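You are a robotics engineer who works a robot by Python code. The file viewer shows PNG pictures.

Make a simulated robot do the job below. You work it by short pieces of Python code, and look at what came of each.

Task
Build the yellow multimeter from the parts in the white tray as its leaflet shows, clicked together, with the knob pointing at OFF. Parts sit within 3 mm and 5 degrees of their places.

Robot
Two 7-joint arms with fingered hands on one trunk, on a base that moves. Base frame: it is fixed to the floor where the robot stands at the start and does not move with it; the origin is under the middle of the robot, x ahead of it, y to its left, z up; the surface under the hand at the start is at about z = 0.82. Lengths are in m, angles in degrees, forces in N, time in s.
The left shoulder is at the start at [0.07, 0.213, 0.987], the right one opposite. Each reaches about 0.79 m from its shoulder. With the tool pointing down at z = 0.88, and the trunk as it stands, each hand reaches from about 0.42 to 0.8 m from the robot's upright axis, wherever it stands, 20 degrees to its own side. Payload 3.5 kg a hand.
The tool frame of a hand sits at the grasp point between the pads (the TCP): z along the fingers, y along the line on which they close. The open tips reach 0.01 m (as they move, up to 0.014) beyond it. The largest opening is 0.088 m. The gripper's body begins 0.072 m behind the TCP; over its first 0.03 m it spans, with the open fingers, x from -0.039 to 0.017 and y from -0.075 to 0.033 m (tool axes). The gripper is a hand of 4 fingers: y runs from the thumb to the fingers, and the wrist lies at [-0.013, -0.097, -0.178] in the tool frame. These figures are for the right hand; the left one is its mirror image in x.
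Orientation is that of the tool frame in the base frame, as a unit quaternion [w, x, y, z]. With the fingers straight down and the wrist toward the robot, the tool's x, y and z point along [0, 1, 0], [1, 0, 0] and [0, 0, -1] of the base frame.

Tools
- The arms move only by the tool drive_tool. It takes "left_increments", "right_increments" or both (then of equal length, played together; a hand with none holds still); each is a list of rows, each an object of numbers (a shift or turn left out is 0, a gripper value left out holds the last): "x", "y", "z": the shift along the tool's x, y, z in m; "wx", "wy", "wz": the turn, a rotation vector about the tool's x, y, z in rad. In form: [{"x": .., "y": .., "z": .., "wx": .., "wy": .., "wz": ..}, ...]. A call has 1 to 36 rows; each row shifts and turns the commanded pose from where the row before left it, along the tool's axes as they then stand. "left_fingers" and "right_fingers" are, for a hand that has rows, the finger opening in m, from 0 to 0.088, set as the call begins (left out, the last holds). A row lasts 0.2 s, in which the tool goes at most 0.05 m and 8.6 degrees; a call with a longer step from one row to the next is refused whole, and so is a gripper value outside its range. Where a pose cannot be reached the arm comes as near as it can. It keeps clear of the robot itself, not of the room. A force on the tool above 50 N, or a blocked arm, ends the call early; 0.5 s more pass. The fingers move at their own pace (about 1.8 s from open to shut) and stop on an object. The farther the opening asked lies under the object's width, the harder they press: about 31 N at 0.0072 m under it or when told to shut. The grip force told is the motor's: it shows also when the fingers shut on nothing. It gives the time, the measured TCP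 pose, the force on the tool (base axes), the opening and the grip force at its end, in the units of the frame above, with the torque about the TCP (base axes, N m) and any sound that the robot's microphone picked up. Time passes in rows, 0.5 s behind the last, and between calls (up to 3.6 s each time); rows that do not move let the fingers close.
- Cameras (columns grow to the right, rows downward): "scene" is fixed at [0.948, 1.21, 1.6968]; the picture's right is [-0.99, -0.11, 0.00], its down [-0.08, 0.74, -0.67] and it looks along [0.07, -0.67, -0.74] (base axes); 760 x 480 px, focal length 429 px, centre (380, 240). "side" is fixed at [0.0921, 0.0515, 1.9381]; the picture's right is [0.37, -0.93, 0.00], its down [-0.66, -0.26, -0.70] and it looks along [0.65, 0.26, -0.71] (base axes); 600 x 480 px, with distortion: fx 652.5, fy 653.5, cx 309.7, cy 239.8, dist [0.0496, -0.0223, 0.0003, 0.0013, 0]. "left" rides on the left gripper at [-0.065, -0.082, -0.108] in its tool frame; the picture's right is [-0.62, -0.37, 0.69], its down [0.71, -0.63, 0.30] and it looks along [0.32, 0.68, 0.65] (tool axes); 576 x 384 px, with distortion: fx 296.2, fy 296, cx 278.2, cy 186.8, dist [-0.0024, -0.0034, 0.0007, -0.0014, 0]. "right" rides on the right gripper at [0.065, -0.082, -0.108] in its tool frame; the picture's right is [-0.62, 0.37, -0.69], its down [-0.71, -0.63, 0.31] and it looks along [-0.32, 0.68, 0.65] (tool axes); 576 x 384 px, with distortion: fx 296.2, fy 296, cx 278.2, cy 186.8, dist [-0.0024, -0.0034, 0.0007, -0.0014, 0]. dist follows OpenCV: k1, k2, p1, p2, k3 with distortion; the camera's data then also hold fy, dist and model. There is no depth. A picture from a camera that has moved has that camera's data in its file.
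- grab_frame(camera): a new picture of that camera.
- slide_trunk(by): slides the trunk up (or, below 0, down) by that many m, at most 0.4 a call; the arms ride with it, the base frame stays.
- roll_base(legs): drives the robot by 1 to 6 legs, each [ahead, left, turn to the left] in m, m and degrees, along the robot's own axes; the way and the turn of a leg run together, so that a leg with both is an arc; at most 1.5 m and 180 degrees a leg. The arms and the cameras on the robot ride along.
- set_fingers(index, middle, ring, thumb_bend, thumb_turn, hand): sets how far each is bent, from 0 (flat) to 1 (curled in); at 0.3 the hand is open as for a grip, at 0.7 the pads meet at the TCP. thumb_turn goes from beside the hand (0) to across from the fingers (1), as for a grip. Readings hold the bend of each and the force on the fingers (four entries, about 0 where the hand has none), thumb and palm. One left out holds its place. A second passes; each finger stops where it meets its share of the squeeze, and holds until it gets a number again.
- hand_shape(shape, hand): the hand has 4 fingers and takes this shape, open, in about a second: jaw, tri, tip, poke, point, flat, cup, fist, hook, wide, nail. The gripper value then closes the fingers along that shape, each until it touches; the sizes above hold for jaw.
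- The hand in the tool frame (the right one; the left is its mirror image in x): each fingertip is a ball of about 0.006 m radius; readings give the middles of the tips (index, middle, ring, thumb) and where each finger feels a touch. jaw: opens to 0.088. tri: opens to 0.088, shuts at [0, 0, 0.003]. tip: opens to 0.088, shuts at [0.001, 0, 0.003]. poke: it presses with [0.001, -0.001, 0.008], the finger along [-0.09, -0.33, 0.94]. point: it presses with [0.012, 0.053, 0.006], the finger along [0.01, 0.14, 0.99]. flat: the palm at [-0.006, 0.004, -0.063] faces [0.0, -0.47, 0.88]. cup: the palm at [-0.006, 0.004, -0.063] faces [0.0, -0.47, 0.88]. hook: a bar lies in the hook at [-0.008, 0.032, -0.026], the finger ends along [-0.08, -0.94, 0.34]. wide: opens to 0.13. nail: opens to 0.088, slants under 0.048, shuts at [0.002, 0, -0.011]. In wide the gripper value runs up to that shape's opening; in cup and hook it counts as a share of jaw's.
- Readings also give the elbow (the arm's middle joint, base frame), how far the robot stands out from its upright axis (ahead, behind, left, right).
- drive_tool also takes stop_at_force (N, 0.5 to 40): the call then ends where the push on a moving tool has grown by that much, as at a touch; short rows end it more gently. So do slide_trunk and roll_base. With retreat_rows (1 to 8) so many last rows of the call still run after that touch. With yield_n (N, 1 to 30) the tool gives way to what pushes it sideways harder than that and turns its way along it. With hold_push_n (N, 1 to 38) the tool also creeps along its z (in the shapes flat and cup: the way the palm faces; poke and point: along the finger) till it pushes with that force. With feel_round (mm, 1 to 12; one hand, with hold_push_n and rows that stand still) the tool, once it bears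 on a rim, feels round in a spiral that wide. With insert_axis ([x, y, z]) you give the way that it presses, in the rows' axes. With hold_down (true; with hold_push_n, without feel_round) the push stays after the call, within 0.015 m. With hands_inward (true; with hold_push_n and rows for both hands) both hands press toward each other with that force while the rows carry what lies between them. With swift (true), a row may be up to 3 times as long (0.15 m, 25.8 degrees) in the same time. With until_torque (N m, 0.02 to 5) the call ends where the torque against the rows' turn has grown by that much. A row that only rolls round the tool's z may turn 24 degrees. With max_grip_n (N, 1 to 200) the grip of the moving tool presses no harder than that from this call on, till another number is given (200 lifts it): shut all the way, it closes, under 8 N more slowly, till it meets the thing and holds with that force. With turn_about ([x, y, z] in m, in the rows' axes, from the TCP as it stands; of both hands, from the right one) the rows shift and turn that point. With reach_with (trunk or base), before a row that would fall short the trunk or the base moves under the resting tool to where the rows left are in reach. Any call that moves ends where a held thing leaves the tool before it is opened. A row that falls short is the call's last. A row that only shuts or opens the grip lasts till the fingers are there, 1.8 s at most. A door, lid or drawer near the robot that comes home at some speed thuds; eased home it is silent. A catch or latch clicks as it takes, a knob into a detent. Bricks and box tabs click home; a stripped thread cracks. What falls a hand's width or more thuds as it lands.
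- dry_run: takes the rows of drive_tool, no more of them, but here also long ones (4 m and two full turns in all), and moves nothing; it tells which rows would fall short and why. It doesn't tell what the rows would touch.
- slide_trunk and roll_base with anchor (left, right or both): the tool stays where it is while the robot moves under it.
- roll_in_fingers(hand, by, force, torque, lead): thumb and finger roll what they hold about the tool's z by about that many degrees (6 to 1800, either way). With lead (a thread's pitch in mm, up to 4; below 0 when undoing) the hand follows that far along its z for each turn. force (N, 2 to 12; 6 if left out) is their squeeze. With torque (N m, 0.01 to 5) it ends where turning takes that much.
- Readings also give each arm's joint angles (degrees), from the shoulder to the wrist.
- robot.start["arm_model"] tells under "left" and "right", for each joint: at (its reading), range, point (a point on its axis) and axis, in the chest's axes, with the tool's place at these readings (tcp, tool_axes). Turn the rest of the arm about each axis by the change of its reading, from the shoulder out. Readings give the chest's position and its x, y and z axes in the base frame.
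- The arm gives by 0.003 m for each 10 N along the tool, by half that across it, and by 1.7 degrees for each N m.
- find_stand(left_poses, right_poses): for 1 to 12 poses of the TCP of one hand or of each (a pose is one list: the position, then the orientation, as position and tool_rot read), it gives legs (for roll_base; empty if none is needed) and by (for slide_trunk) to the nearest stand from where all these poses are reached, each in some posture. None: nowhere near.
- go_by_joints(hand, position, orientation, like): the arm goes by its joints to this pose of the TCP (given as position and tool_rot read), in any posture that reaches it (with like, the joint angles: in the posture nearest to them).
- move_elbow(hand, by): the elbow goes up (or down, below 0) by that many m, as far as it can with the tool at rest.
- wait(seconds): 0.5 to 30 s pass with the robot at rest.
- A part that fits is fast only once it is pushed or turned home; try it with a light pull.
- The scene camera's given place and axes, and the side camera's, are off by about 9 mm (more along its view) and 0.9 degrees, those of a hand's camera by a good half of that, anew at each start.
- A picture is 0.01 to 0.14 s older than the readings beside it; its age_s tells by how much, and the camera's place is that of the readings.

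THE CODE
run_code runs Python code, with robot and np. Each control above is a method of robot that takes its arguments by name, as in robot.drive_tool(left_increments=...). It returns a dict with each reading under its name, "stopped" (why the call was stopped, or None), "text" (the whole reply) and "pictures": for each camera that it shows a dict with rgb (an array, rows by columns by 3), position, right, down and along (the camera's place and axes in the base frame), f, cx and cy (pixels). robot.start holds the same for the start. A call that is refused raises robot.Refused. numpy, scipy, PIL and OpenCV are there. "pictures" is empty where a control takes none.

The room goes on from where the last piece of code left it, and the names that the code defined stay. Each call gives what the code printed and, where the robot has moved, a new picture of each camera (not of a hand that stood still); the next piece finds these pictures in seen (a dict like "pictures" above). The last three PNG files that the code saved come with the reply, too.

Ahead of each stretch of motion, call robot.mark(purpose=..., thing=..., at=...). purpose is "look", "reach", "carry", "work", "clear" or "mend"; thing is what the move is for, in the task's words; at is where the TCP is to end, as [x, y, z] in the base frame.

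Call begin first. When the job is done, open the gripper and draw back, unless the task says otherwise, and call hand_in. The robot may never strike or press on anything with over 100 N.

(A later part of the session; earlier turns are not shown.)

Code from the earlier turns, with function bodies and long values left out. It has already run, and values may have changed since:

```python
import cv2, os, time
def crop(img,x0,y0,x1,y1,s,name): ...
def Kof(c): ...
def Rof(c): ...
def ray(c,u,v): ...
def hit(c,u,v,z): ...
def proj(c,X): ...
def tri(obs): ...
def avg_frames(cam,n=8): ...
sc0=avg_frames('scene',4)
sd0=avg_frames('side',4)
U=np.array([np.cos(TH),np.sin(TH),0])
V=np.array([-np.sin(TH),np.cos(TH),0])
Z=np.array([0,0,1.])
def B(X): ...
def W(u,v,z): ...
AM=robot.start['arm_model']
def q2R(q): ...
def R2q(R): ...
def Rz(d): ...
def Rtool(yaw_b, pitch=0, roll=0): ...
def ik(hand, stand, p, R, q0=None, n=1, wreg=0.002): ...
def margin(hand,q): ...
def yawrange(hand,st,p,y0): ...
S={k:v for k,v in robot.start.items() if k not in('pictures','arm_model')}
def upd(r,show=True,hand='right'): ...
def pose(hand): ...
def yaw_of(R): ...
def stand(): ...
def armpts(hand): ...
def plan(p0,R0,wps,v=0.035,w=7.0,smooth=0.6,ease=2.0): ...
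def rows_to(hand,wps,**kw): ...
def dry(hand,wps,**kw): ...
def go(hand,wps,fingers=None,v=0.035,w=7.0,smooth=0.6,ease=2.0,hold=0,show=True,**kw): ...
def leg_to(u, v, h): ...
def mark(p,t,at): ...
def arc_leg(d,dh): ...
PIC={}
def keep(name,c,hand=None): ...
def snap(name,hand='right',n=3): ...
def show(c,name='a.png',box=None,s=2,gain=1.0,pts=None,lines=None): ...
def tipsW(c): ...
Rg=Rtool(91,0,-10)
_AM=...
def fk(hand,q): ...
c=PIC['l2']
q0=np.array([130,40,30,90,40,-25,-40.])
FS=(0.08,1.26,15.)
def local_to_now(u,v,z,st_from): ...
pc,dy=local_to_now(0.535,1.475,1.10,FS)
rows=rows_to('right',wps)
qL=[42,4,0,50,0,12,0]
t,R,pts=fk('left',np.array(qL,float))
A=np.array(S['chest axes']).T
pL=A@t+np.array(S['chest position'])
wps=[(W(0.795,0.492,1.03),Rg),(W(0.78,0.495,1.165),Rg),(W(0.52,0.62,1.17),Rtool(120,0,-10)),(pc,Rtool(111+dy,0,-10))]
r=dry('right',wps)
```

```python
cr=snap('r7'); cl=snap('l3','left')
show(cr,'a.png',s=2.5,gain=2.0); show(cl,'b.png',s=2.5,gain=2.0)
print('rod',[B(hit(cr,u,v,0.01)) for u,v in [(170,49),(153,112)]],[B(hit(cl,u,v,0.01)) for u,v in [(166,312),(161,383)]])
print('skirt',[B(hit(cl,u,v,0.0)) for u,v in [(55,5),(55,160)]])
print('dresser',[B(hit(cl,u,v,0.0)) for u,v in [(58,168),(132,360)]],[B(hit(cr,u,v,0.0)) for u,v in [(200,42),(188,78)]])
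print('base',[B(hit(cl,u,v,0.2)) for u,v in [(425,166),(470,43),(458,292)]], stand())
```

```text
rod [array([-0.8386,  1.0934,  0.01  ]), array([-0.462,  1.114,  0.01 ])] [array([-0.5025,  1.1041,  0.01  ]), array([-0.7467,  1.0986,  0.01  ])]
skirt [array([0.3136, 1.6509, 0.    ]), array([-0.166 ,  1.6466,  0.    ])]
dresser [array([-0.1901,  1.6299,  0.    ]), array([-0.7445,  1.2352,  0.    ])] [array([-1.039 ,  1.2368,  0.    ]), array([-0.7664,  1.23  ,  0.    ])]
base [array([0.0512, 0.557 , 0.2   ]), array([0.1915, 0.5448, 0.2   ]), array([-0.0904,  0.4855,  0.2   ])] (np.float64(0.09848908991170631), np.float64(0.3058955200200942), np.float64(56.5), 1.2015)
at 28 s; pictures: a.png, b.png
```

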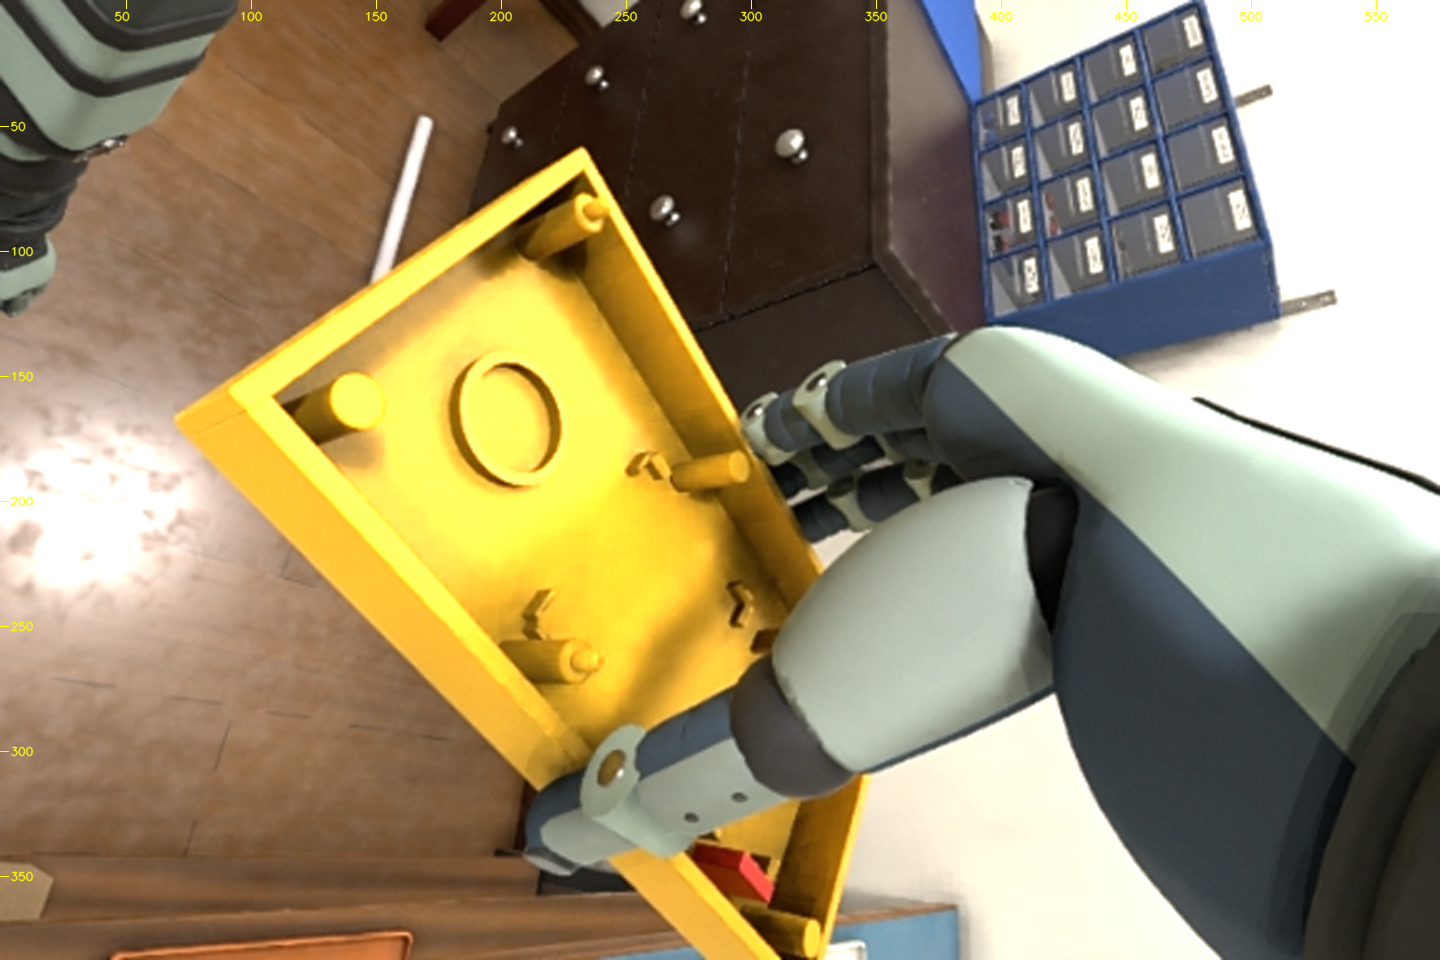

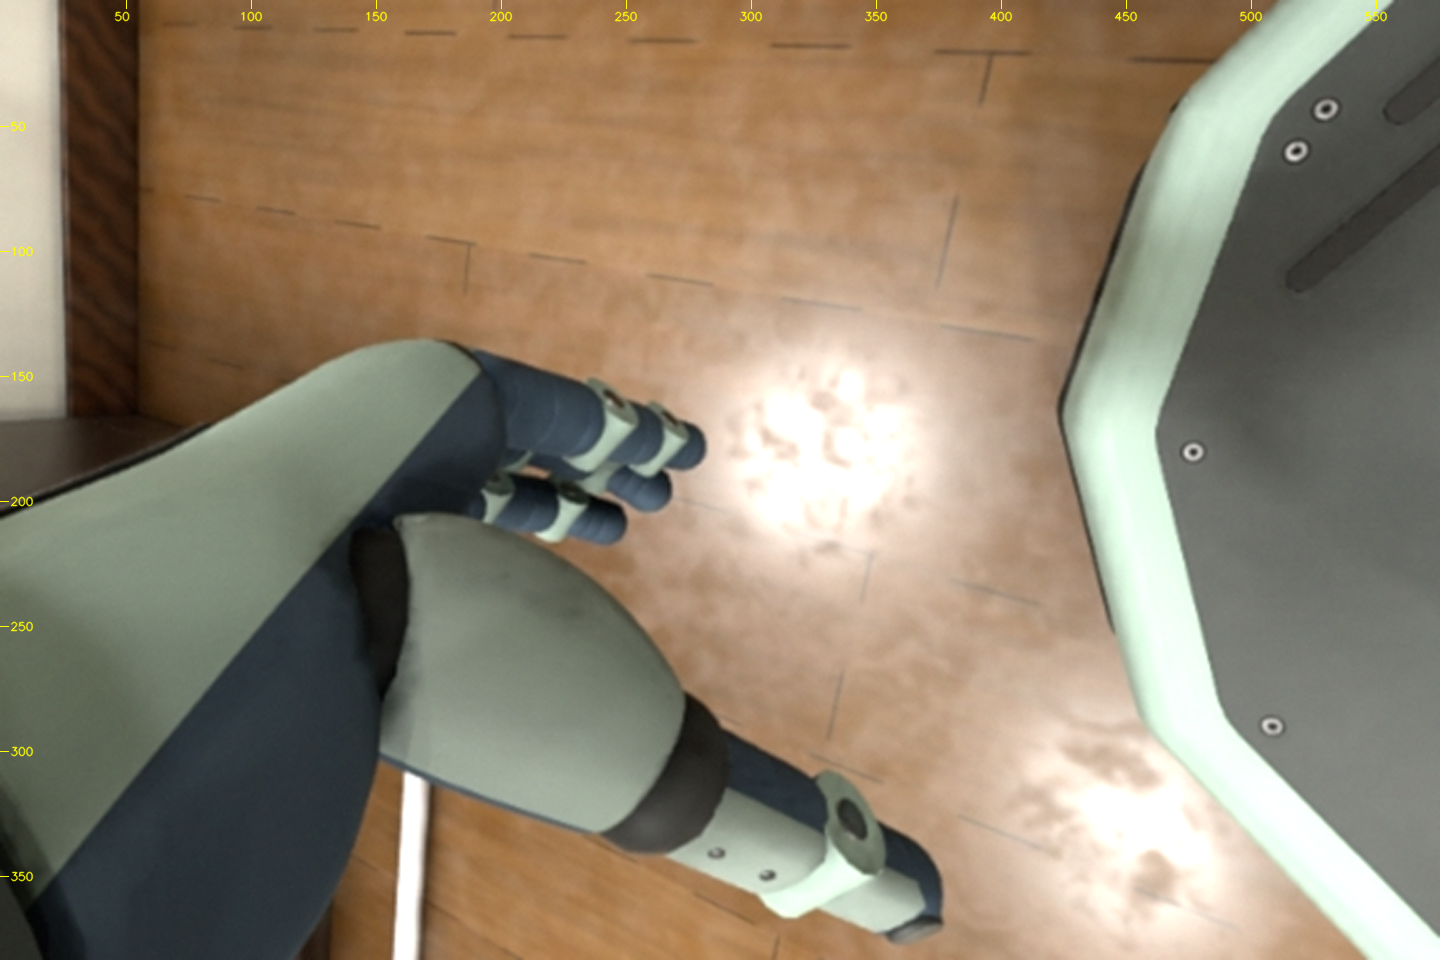

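```python
def hitv(c,u,v,vv):
    r=ray(c,u,v); o=np.array(c['position']); return B(o+r*(vv-o@V)/(r@V))
def hitu(c,u,v,uu):
    r=ray(c,u,v); o=np.array(c['position']); return B(o+r*(uu-o@U)/(r@U))
print('dresser top corner',[hitv(cr,350,105,vv) for vv in (1.2,1.22,1.24)])
print('dresser front edge',[hitv(cr,278,132,vv) for vv in (1.22,1.24)])
print('cabinet',[hitv(cr,511,127,vv) for vv in (1.66,)],hitv(cr,506,96,1.52))
ln=np.array([W(u,1.11,0.01) for u in np.arange(-0.5,0.11,0.1)])
print('rod line scene',proj(sc0,ln).round().tolist()); print('r7',proj(cr,ln).round().tolist()); print('l3',proj(cl,ln).round().tolist())
print('side',proj(sd0,ln).round().tolist())
X,e=tri([(PIC['l2'],300,173),(sd0,121.5,239.5)]);print('upper shelf',B(X),e)
X,e=tri([(PIC['l2'],342,198),(sd0,143,311)]);print('lower shelf',B(X),e)
X,e=tri([(PIC['l2'],342,198),(cr,205,341)]);print('lower shelf',B(X),e)
X,e=tri([(PIC['l2'],226,149),(cr,383,362)]);print('bench corner',B(X),e)
print('foot',B(hit(cr,198,341,0)),B(hit(PIC['l2'],358,202,0)),B(hit(sd0,148,329,0)))
show(cr,'a.png',(0,300,400,384),3.5,2.0)
```

```text
dresser top corner [array([-0.1728,  1.2   ,  0.9316]), array([-0.1912,  1.22  ,  0.9219]), array([-0.2096,  1.24  ,  0.9123])]
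dresser front edge [array([-0.1879,  1.22  ,  0.6852]), array([-0.2062,  1.24  ,  0.6672])]
cabinet [array([-0.283 ,  1.66  ,  1.2498])] [-0.3003  1.52    1.2486]
rod line scene [[669.0, 672.0], [632.0, 643.0], [597.0, 615.0], [564.0, 588.0], [533.0, 564.0], [504.0, 541.0], [477.0, 519.0]]
r7 [[154.0, 105.0], [148.0, 123.0], [142.0, 142.0], [135.0, 162.0], [127.0, 184.0], [119.0, 207.0], [111.0, 232.0]]
l3 [[165.0, 310.0], [167.0, 279.0], [170.0, 246.0], [173.0, 212.0], [177.0, 175.0], [180.0, 137.0], [184.0, 96.0]]
side [[-104.0, 640.0], [-62.0, 613.0], [-23.0, 587.0], [14.0, 563.0], [49.0, 540.0], [83.0, 517.0], [115.0, 496.0]]
upper shelf [0.4829 1.6807 0.397 ] [array([-0.9,  0.1]), array([1. , 0.9])]
lower shelf [0.4738 1.6718 0.041 ] [array([ 1.1, -0.9]), array([-2.1, -0.1])]
lower shelf [ 0.4921  1.8312 -0.1844] [array([1. , 2.4]), array([1.4, 2.8])]
bench corner [0.4062 1.5273 0.8736] [array([0.1, 0.8]), array([0.6, 1.1])]
foot [0.4592 1.6227 0.    ] [0.4703 1.6028 0.    ] [0.4646 1.6136 0.    ]
at 28 s; pictures: a.png
```

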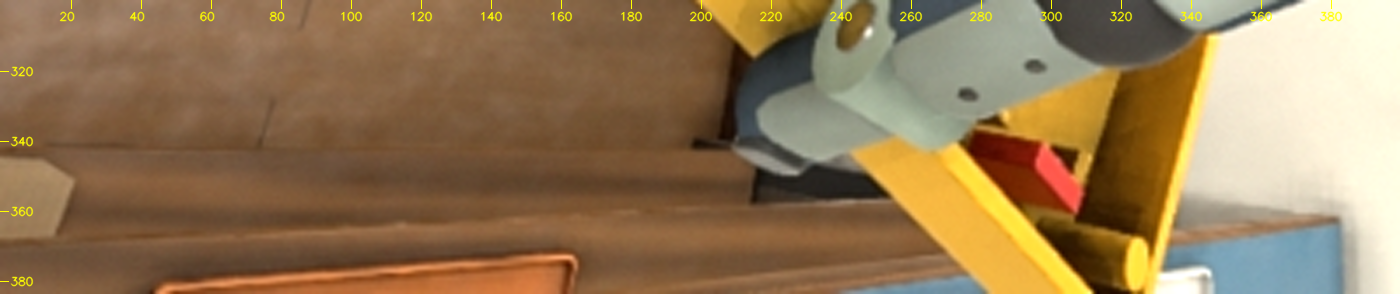

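```python
ln=np.array([W(u,1.11,0.01) for u in np.arange(-0.6,0.11,0.1)])
for n,f in (('l1','a.png'),('l2','b.png')):
    c=PIC[n]; print(n,proj(c,ln).round().tolist()); show(c,f,s=2,gain=2.0,pts=proj(c,ln))
```

```text
l1 [[378.0, 624.0], [374.0, 583.0], [371.0, 544.0], [368.0, 507.0], [365.0, 472.0], [362.0, 440.0], [360.0, 409.0], [357.0, 381.0]]
l2 [[388.0, 507.0], [396.0, 478.0], [404.0, 450.0], [411.0, 422.0], [418.0, 395.0], [425.0, 368.0], [432.0, 341.0], [439.0, 315.0]]
at 28 s; pictures: a.png, b.png
```

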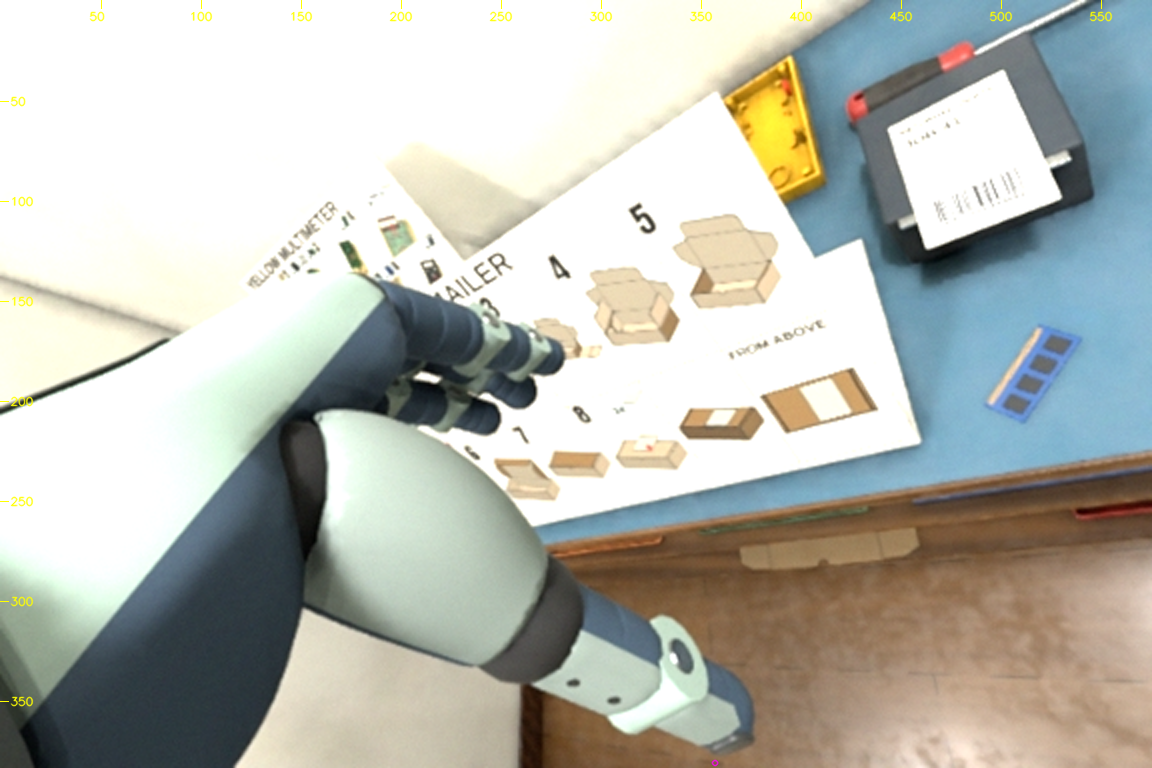

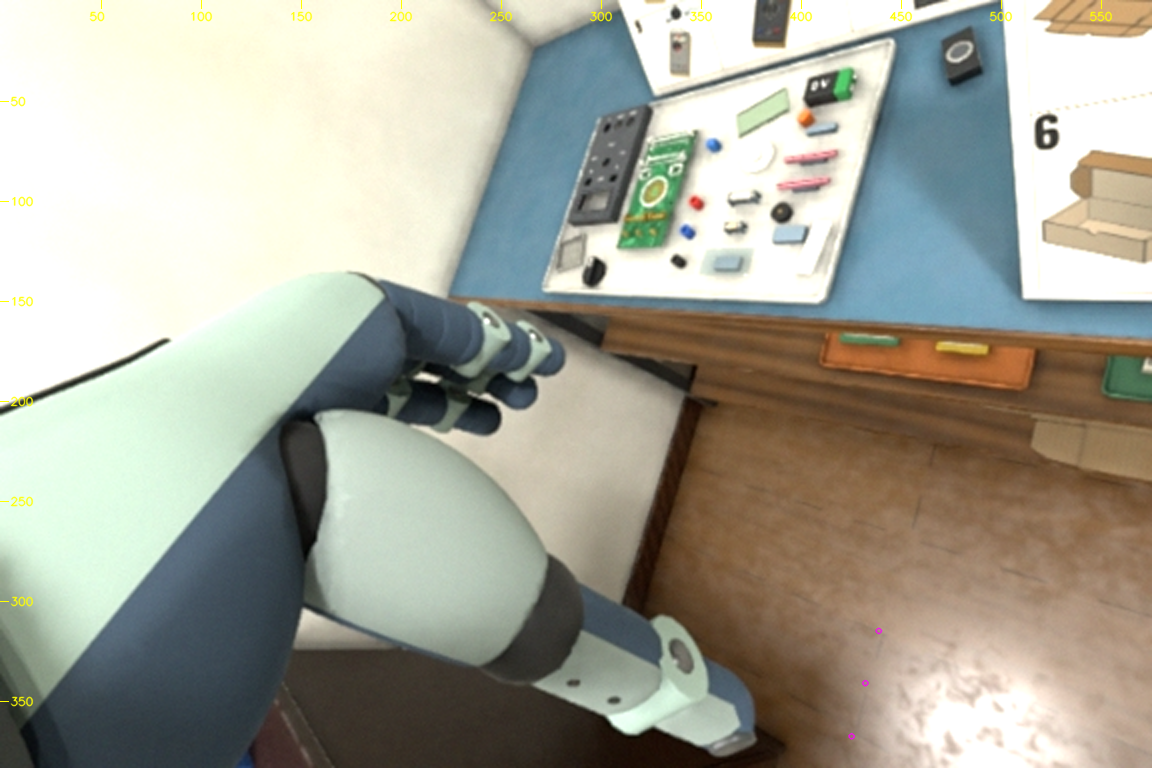

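```python
c=PIC['l2']; print(B(hit(c,392,373,0)),hitv(c,140,342,1.66),hitv(c,140,342,1.64),'card',B(hit(c,520,228,0.2)),B(hit(c,560,240,0.2)))
TS=[('b0',W(.60,1.495,.85),20),('b1',W(.48,1.45,.85),20),('b90',W(.535,1.475,.85),110),('batt',W(.68,1.04,.84),0),('dif',W(.495,1.01,.83),80),('win',W(.48,1.11,.83),0),('buz',W(.535,1.05,.83),20),('fuse',W(.525,1.10,.83),0),('pcb',W(.59,1.22,.83),90),('sh',W(.50,1.35,.83),25)]
for st in [(0.125,1.30,0,1.2),(0.125,1.30,5,1.25),(0.125,1.29,12,1.25)]:
    print(st)
    for nm,p,y in TS:
        q,e,ea,pts=ik('right',st,p,Rtool(y),q0); print('  ',nm,q.round(0),round(e,4),'margin',round(margin('right',q)),'elbow',pts[3].round(2))
```

```text
[-0.1877  1.2232 -0.    ] [-0.2528  1.66    0.86  ] [-0.2419  1.64    0.8699] card [0.4557 0.9024 0.2   ] [0.4432 0.8108 0.2   ]
(0.125, 1.3, 0, 1.2)
   b0 [ 61. -15. 104.  62.  53.  59. -67.] 0.0 margin 8 elbow [0.44 1.19 1.07]
   b1 [ 89. -20.  67.  95.  72.  40.   7.] 0.0 margin 3 elbow [0.46 1.22 1.19]
   b90 [  88.  -10.   63.   65.   30.  -26. -112.] 0.0 margin 13 elbow [0.48 1.16 1.18]
   batt [ 98.  45.  47.  95.  27.  24. -46.] 0.0 margin 49 elbow [0.42 0.9  1.21]
   dif [ 115.   31.  -19.  105.  -40.  -20. -107.] 0.0 margin 39 elbow [0.43 0.93 1.28]
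   win [101.  37.  34. 136.  38.  62. -12.] 0.0 margin 8 elbow [0.44 0.92 1.22]
   buz [ 93.  70.  49. 123.  17.  31. -80.] 0.0 margin 21 elbow [0.31 0.82 1.19]
   fuse [ 97.  47.  44. 129.  36.  54. -29.] 0.0 margin 15 elbow [0.41 0.88 1.21]
   pcb [104.  20.  27.  91.  -6. -22. -99.] 0.0 margin 43 elbow [0.47 1.   1.24]
   sh [ 89.   1.  61. 113.  57.  48. -10.] 0.0 margin 24 elbow [0.49 1.11 1.18]
(0.125, 1.3, 5, 1.25)
   b0 [ 59.  -9.  97.  63.  44.  57. -67.] 0.0 margin 14 elbow [0.45 1.19 1.1 ]
   b1 [ 77. -13.  67.  92.  72.  50.   1.] 0.0 margin 10 elbow [0.47 1.21 1.18]
   b90 [  82.   -5.   59.   65.   25.  -22. -113.] 0.0 margin 18 elbow [0.49 1.17 1.2 ]
   batt [ 93.  49.  43.  93.  18.  27. -48.] 0.0 margin 51 elbow [0.44 0.9  1.24]
   dif [ 106.   39.  -17.  101.  -41.  -17. -110.] 0.0 margin 43 elbow [0.45 0.92 1.29]
   win [ 87.  51.  28. 131.  -6.  67. -57.] 0.0 margin 13 elbow [0.42 0.89 1.22]
   buz [106.  37.  -6. 118. -31.  35. -67.] 0.0 margin 26 elbow [0.46 0.93 1.29]
   fuse [ 89.  53.  37. 124.  12.  58. -47.] 0.0 margin 20 elbow [0.42 0.89 1.22]
   pcb [ 98.  20.  18.  88. -17. -17. -97.] 0.0 margin 43 elbow [0.5  1.03 1.26]
   sh [ 74.  13.  66. 109.  51.  59. -27.] 0.0 margin 33 elbow [0.49 1.08 1.16]
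(0.125, 1.29, 12, 1.25)
   b0 [ 63.  -3.  94.  68.  51.  56. -52.] 0.0 margin 20 elbow [0.48 1.19 1.12]
   b1 [ 84. -14.  60.  96.  71.  45.  16.] 0.0 margin 9 elbow [0.49 1.25 1.21]
   b90 [  85.    3.   57.   73.   21.  -18. -108.] 0.0 margin 26 elbow [0.52 1.17 1.21]
   batt [ 92.  60.  44.  99.  18.  31. -51.] 0.0 margin 45 elbow [0.45 0.89 1.24]
   dif [ 108.   46.  -23.  105.  -43.  -15. -114.] 0.0 margin 39 elbow [0.47 0.92 1.29]
   win [ 91.  41.   6. 133. -38.  71. -64.] 0.0 margin 11 elbow [0.49 0.95 1.23]
   buz [106.  46. -11. 121. -36.  37. -74.] 0.0 margin 23 elbow [0.48 0.93 1.28]
   fuse [ 88.  61.  32. 128.   2.  62. -55.] 0.0 margin 16 elbow [0.44 0.88 1.22]
   pcb [101.  24.   9.  94. -24. -12. -95.] 0.0 margin 47 elbow [0.53 1.04 1.28]
   sh [ 81.  10.  56. 112.  55.  58.  -7.] 0.0 margin 29 elbow [0.52 1.13 1.19]
at 28 s; pictures: none, as the robot has not moved
```

```python
mark('carry','yellow back shell',W(0.535,1.475,0.835))
d,dh=leg_to(0.13,0.92,7); l=arc_leg(d,dh); print(l)
upd(robot.roll_base(legs=[l])); print(stand(),S['stands out'])
cr=snap('r8'); cl=snap('l4','left')
show(cl,'a.png',s=2,gain=2.0,lines=[proj(cl,[W(0.465,v,0.2) for v in np.linspace(0.9,1.6,8)]),proj(cl,[W(u,1.648,0.0) for u in np.linspace(-.18,.45,8)]),proj(cl,[W(-.185,v,0.0) for v in np.linspace(1.22,1.65,8)])])
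```

```text
[0.361070523811018, 0.5216974781215409, -49.5]
t 31.8 stop None | right B [0.5918 1.0862 1.0959] yaw 104.6 F [0.2, -0.2, -1.6] w 0.0779 gf 13.6
(np.float64(0.11515186058218127), np.float64(0.9161722212578058), np.float64(8.399999999999999), 1.2018) [0.536, 0.265, 0.289, 0.295]
at 32 s; pictures: scene, right, left, side, a.png
```

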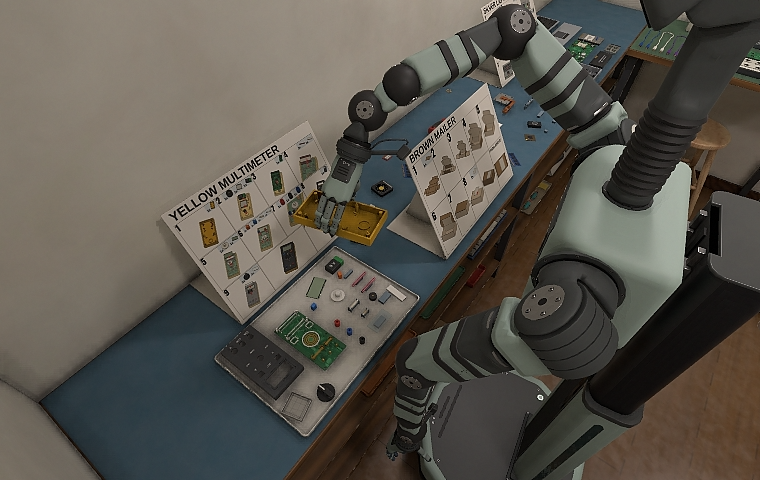

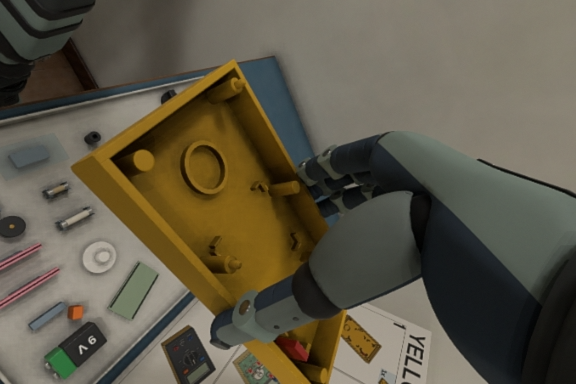

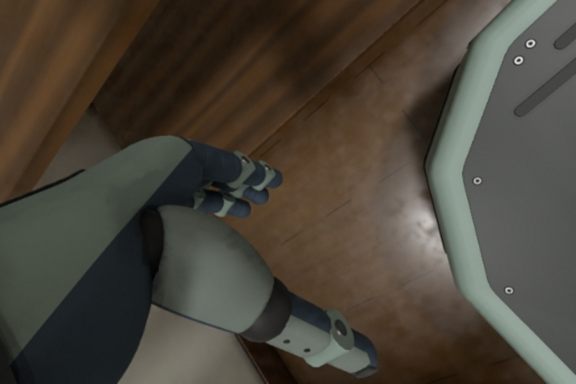

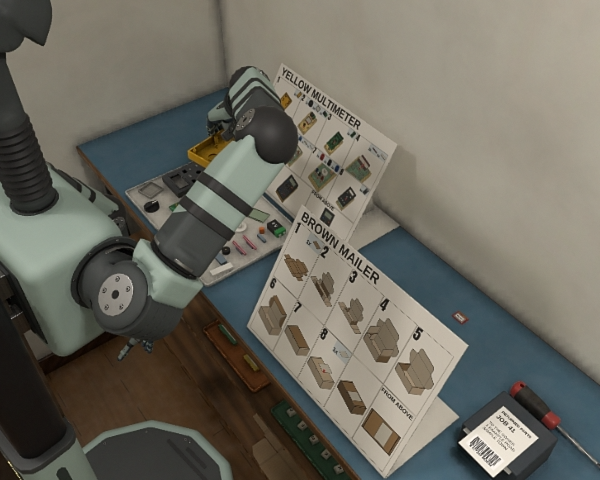

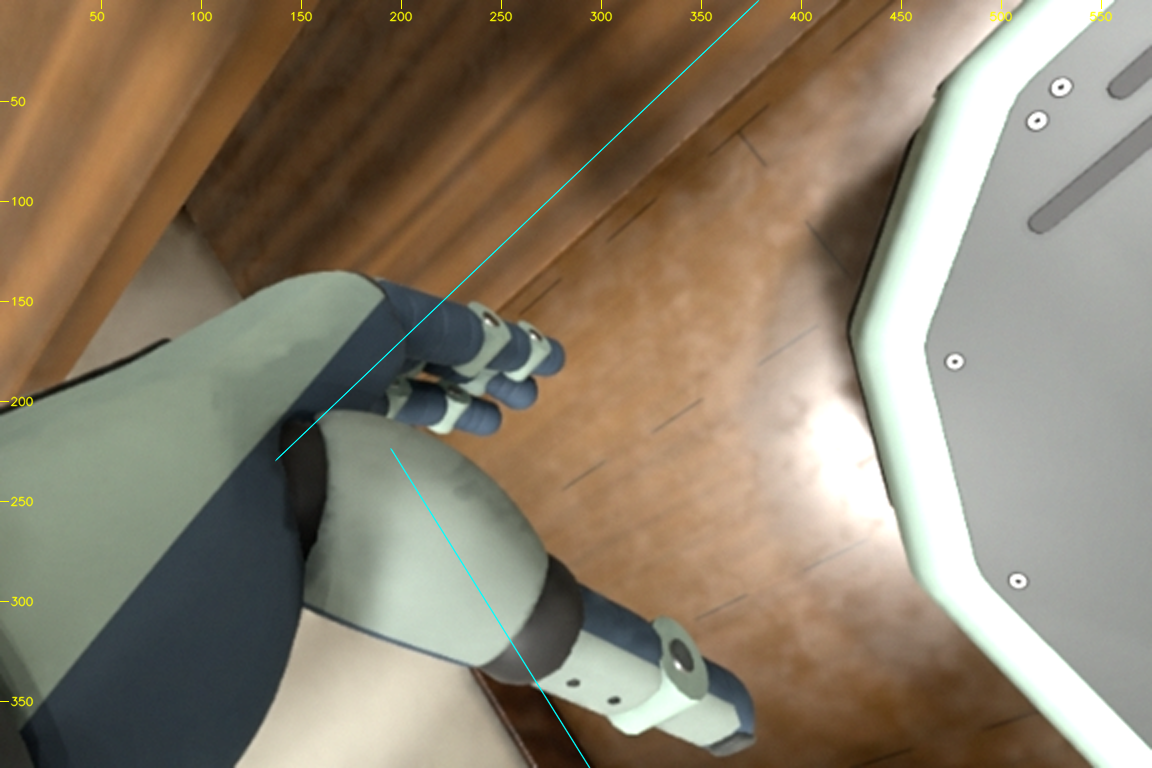

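```python
print(armpts('left'),B(pose('left')[0]))
d,dh=leg_to(0.128,1.283,8.4); l=[float(d[0]),float(d[1]),0.]; print(l)
upd(robot.roll_base(legs=[l])); print(stand(),S['stands out'])
cr=snap('r9'); cl=snap('l5','left')
show(cr,'a.png',s=2.5,gain=1.4)
print(armpts('left'))
```

```text
[[0.1657 1.0748 1.2017]
 [0.1557 1.1416 1.2016]
 [0.213  1.1564 1.1358]
 [0.3253 1.1875 0.9628]
 [0.3217 1.1967 0.7396]
 [0.3112 1.1985 0.668 ]
 [0.3147 1.2023 0.6133]] [0.297  1.1936 0.465 ]
[0.06629762173558121, 0.3610156773543741, 0.0]
t 34.9 stop None | right B [0.6062 1.4475 1.0977] yaw 104.6 F [-0.1, 0.1, -0.9] w 0.0776 gf 14.1
(np.float64(0.12999954577045414), np.float64(1.2823740047659558), np.float64(8.299999999999997), 1.2009) [0.535, 0.265, 0.288, 0.296]
[[0.178  1.4369 1.2009]
 [0.1681 1.5037 1.2009]
 [0.2253 1.5185 1.1351]
 [0.3376 1.5497 0.9621]
 [0.3341 1.5591 0.7389]
 [0.3237 1.561  0.6673]
 [0.3271 1.5648 0.6126]]
at 35 s; pictures: scene, right, left, side, a.png
```

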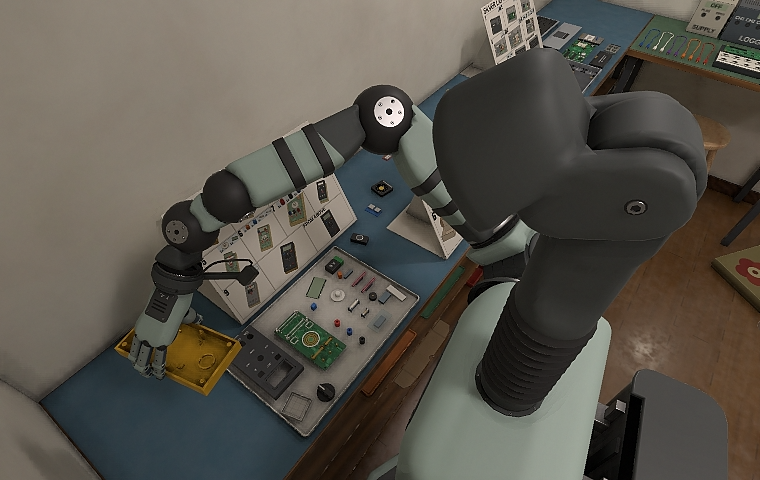

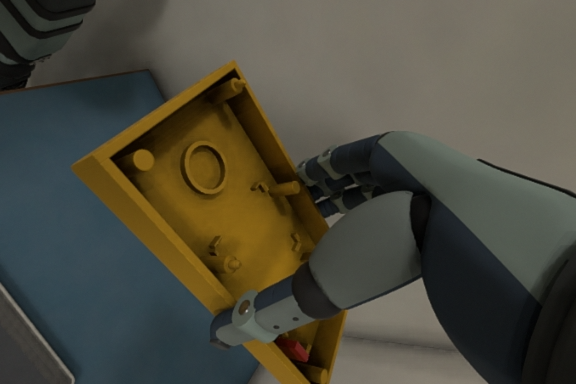

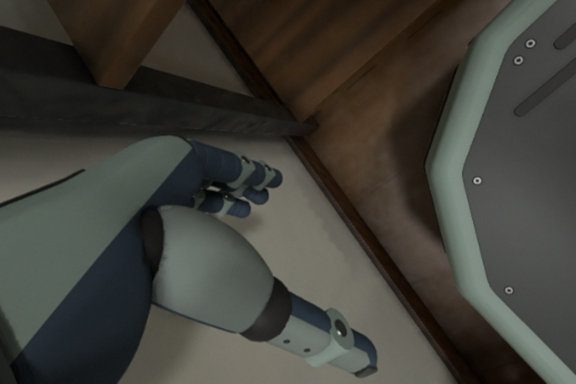

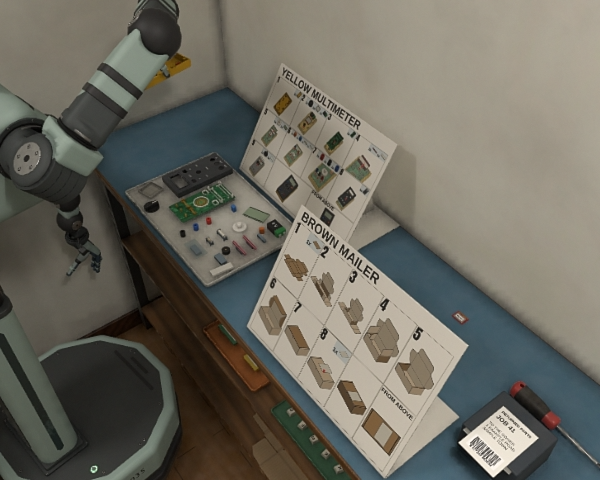

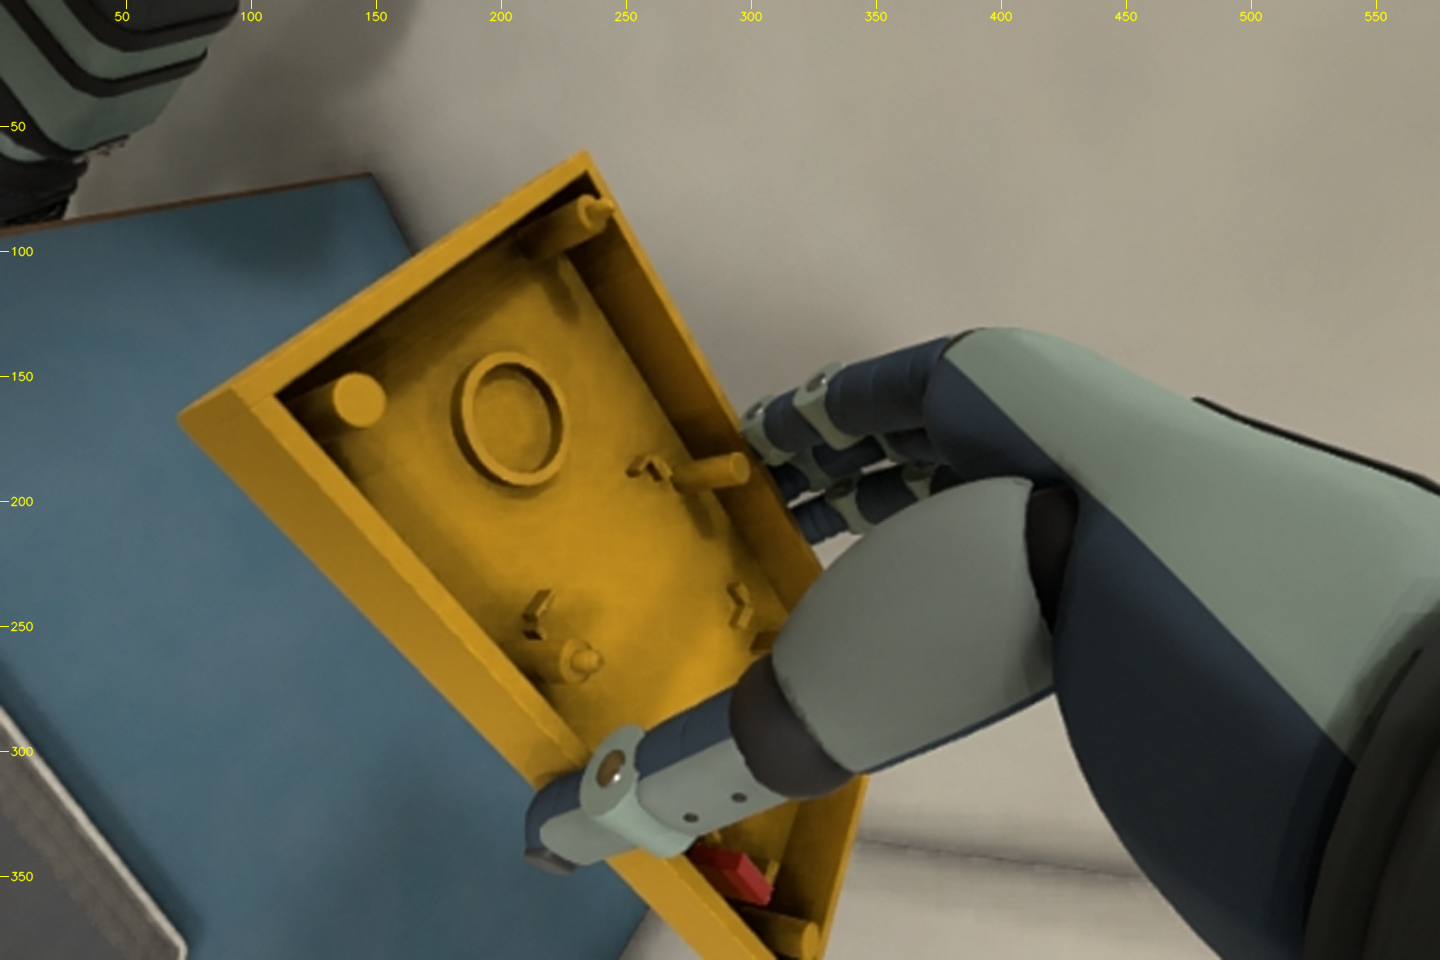

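```python
print('edge',[B(hit(cr,u,v,0.819)) for u,v in [(5,94),(148,71)]],'rim',[B(hit(cr,u,v,0.829)) for u,v in [(1,285),(73,379)]],'wall',B(hit(cr,255,370,0.819)))
PS=W(0.542,1.475,0.836); RS=Rtool(111,0,-10)
r=dry('right',[(PS,RS)])
for q in [[8,4,0,15,0,10,0]]:
    t,R,pts=fk('left',np.array(q,float)); A=np.array(S['chest axes']).T; print(B(A@t+np.array(S['chest position'])),B(pts@A.T+np.array(S['chest position'])))
```

```text
edge [array([0.4317, 1.4804, 0.819 ]), array([0.4306, 1.6552, 0.819 ])] rim [array([0.5946, 1.3921, 0.829 ]), array([0.7096, 1.3924, 0.829 ])] wall [0.9233 1.5763 0.819 ]
every row is in reach
right fingertips at the last pose, as now bent (base frame): [[1.225, 1.033, 0.831], [1.24, 1.03, 0.832], [1.252, 1.028, 0.838], [1.214, 0.941, 0.833]]
[0.1477 1.5427 0.4089] [[0.178  1.4369 1.2009]
 [0.168  1.5037 1.2009]
 [0.1793 1.5115 1.1134]
 [0.1771 1.5257 0.9054]
 [0.1763 1.541  0.6825]
 [0.1669 1.5445 0.6108]
 [0.1692 1.5486 0.5561]]
at 35 s; pictures: scene, side
```

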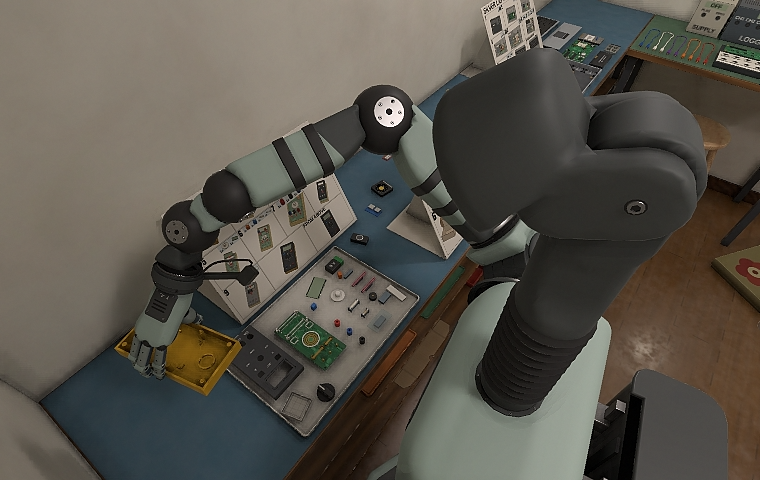

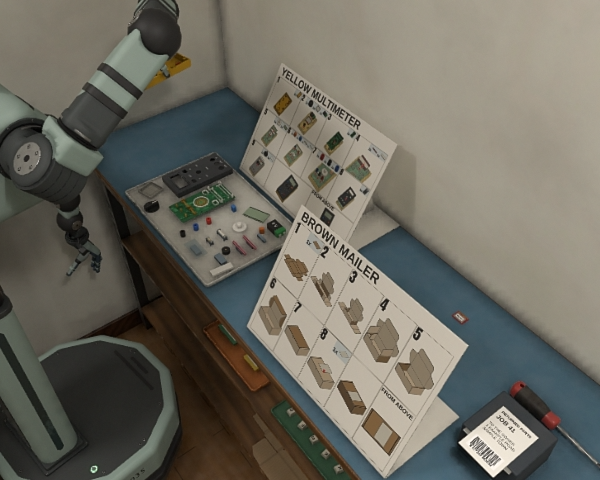

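```python
mark('carry','yellow back shell',PS)
go('right',[(PS+0.012*Z,RS)])
def down(hand,dz,step=0.002,**kw):
    p,R=pose(hand); n=max(1,int(np.ceil(abs(dz)/step))); d=R.T@(-Z)*dz/n
    return upd(robot.drive_tool(**{hand+'_increments':[dict(x=float(d[0]),y=float(d[1]),z=float(d[2]))]*n},**kw),True,hand)
down('right',0.02,step=0.003,stop_at_force=3.5)
c=snap('r10'); print(S['right_finger forces'])
```

```text
t 37.2 stop None | right B [0.5406 1.4752 0.845 ] yaw 110.9 F [-0.2, 0.9, -0.9] w 0.0776 gf 13.6
    right joints allow a turn about the tool's z of: [100.0, -50.0]
t 39.0 stop stopped in row 6 (right hand): the force on the tool changed by as much as was asked; the commanded pose now lies on the row's line, as far along as the tool got | right B [0.5409 1.4779 0.8363] yaw 110.8 F [-0.5, -0.1, 2.1] w 0.0773 gf 13.6
    right joints allow a turn about the tool's z of: [110.0, -50.0] | stopped in row 6 (right hand): the force on the tool changed by as much as was asked; the commanded pose now lies on the row's line, as far along as the tool got
[8.2, 4.3, 2.0, 0.0, 14.0, 0.0]
at 39 s; pictures: scene, right, side
```

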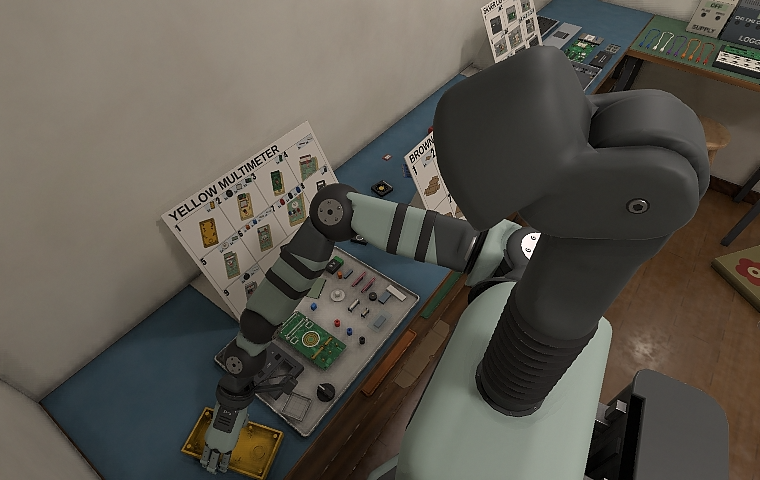

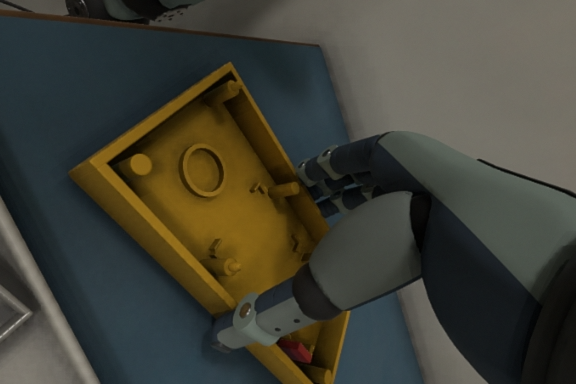

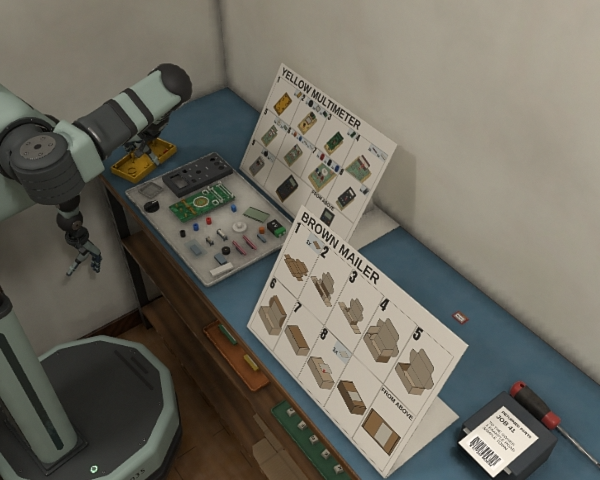

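```python
p,R=pose('right')
mark('clear','yellow back shell',p+0.075*Z)
rows=[{}]*3+rows_to('right',[(p+0.075*Z,R)],v=0.025)
upd(robot.drive_tool(right_increments=rows,right_fingers=0.104))
c=snap('s1'); show(c,s=2.5,gain=1.5)
t,R,pts=fk('left',np.array([8,4,0,15,0,10,0],float)); A=np.array(S['chest axes']).T
pL=A@t+np.array(S['chest position'])
mark('clear','left arm, to make room for the right hand',pL)
upd(robot.go_by_joints(hand='left',position=[float(x) for x in pL],orientation=R2q(A@R),like=[8,4,0,15,0,10,0]),hand='left')
print(S['left_joint angles'],S['stands out'],S['right_position'],S['right_tool_rot'],c['tp'])
c2=snap('s1b'); print(c['position'],c2['position'])
```

```text
t 42.1 stop None | right B [0.5411 1.4754 0.9112] yaw 110.9 F [0.3, 0.5, 0.2] w 0.0994 gf 0.1
    right joints allow a turn about the tool's z of: [100.0, -60.0]
t 43.9 stop None | left B [0.1485 1.5428 0.4099] yaw 10.4 F [0.5, 0.3, 0.0] w 0.0878 gf 0.2
[8.0, 4.1, 0.7, 15.2, -0.2, 10.2, -0.5] [0.482, 0.265, 0.295, 0.276] [1.222, 0.9869, 0.9101] [0.085, 0.087, 0.993, -0.01] [1.222  0.9881 0.9112]
[1.1263 0.9203 1.0065] [1.127  0.9187 1.0054]
at 44 s; pictures: scene, right, left, side, a.png
```

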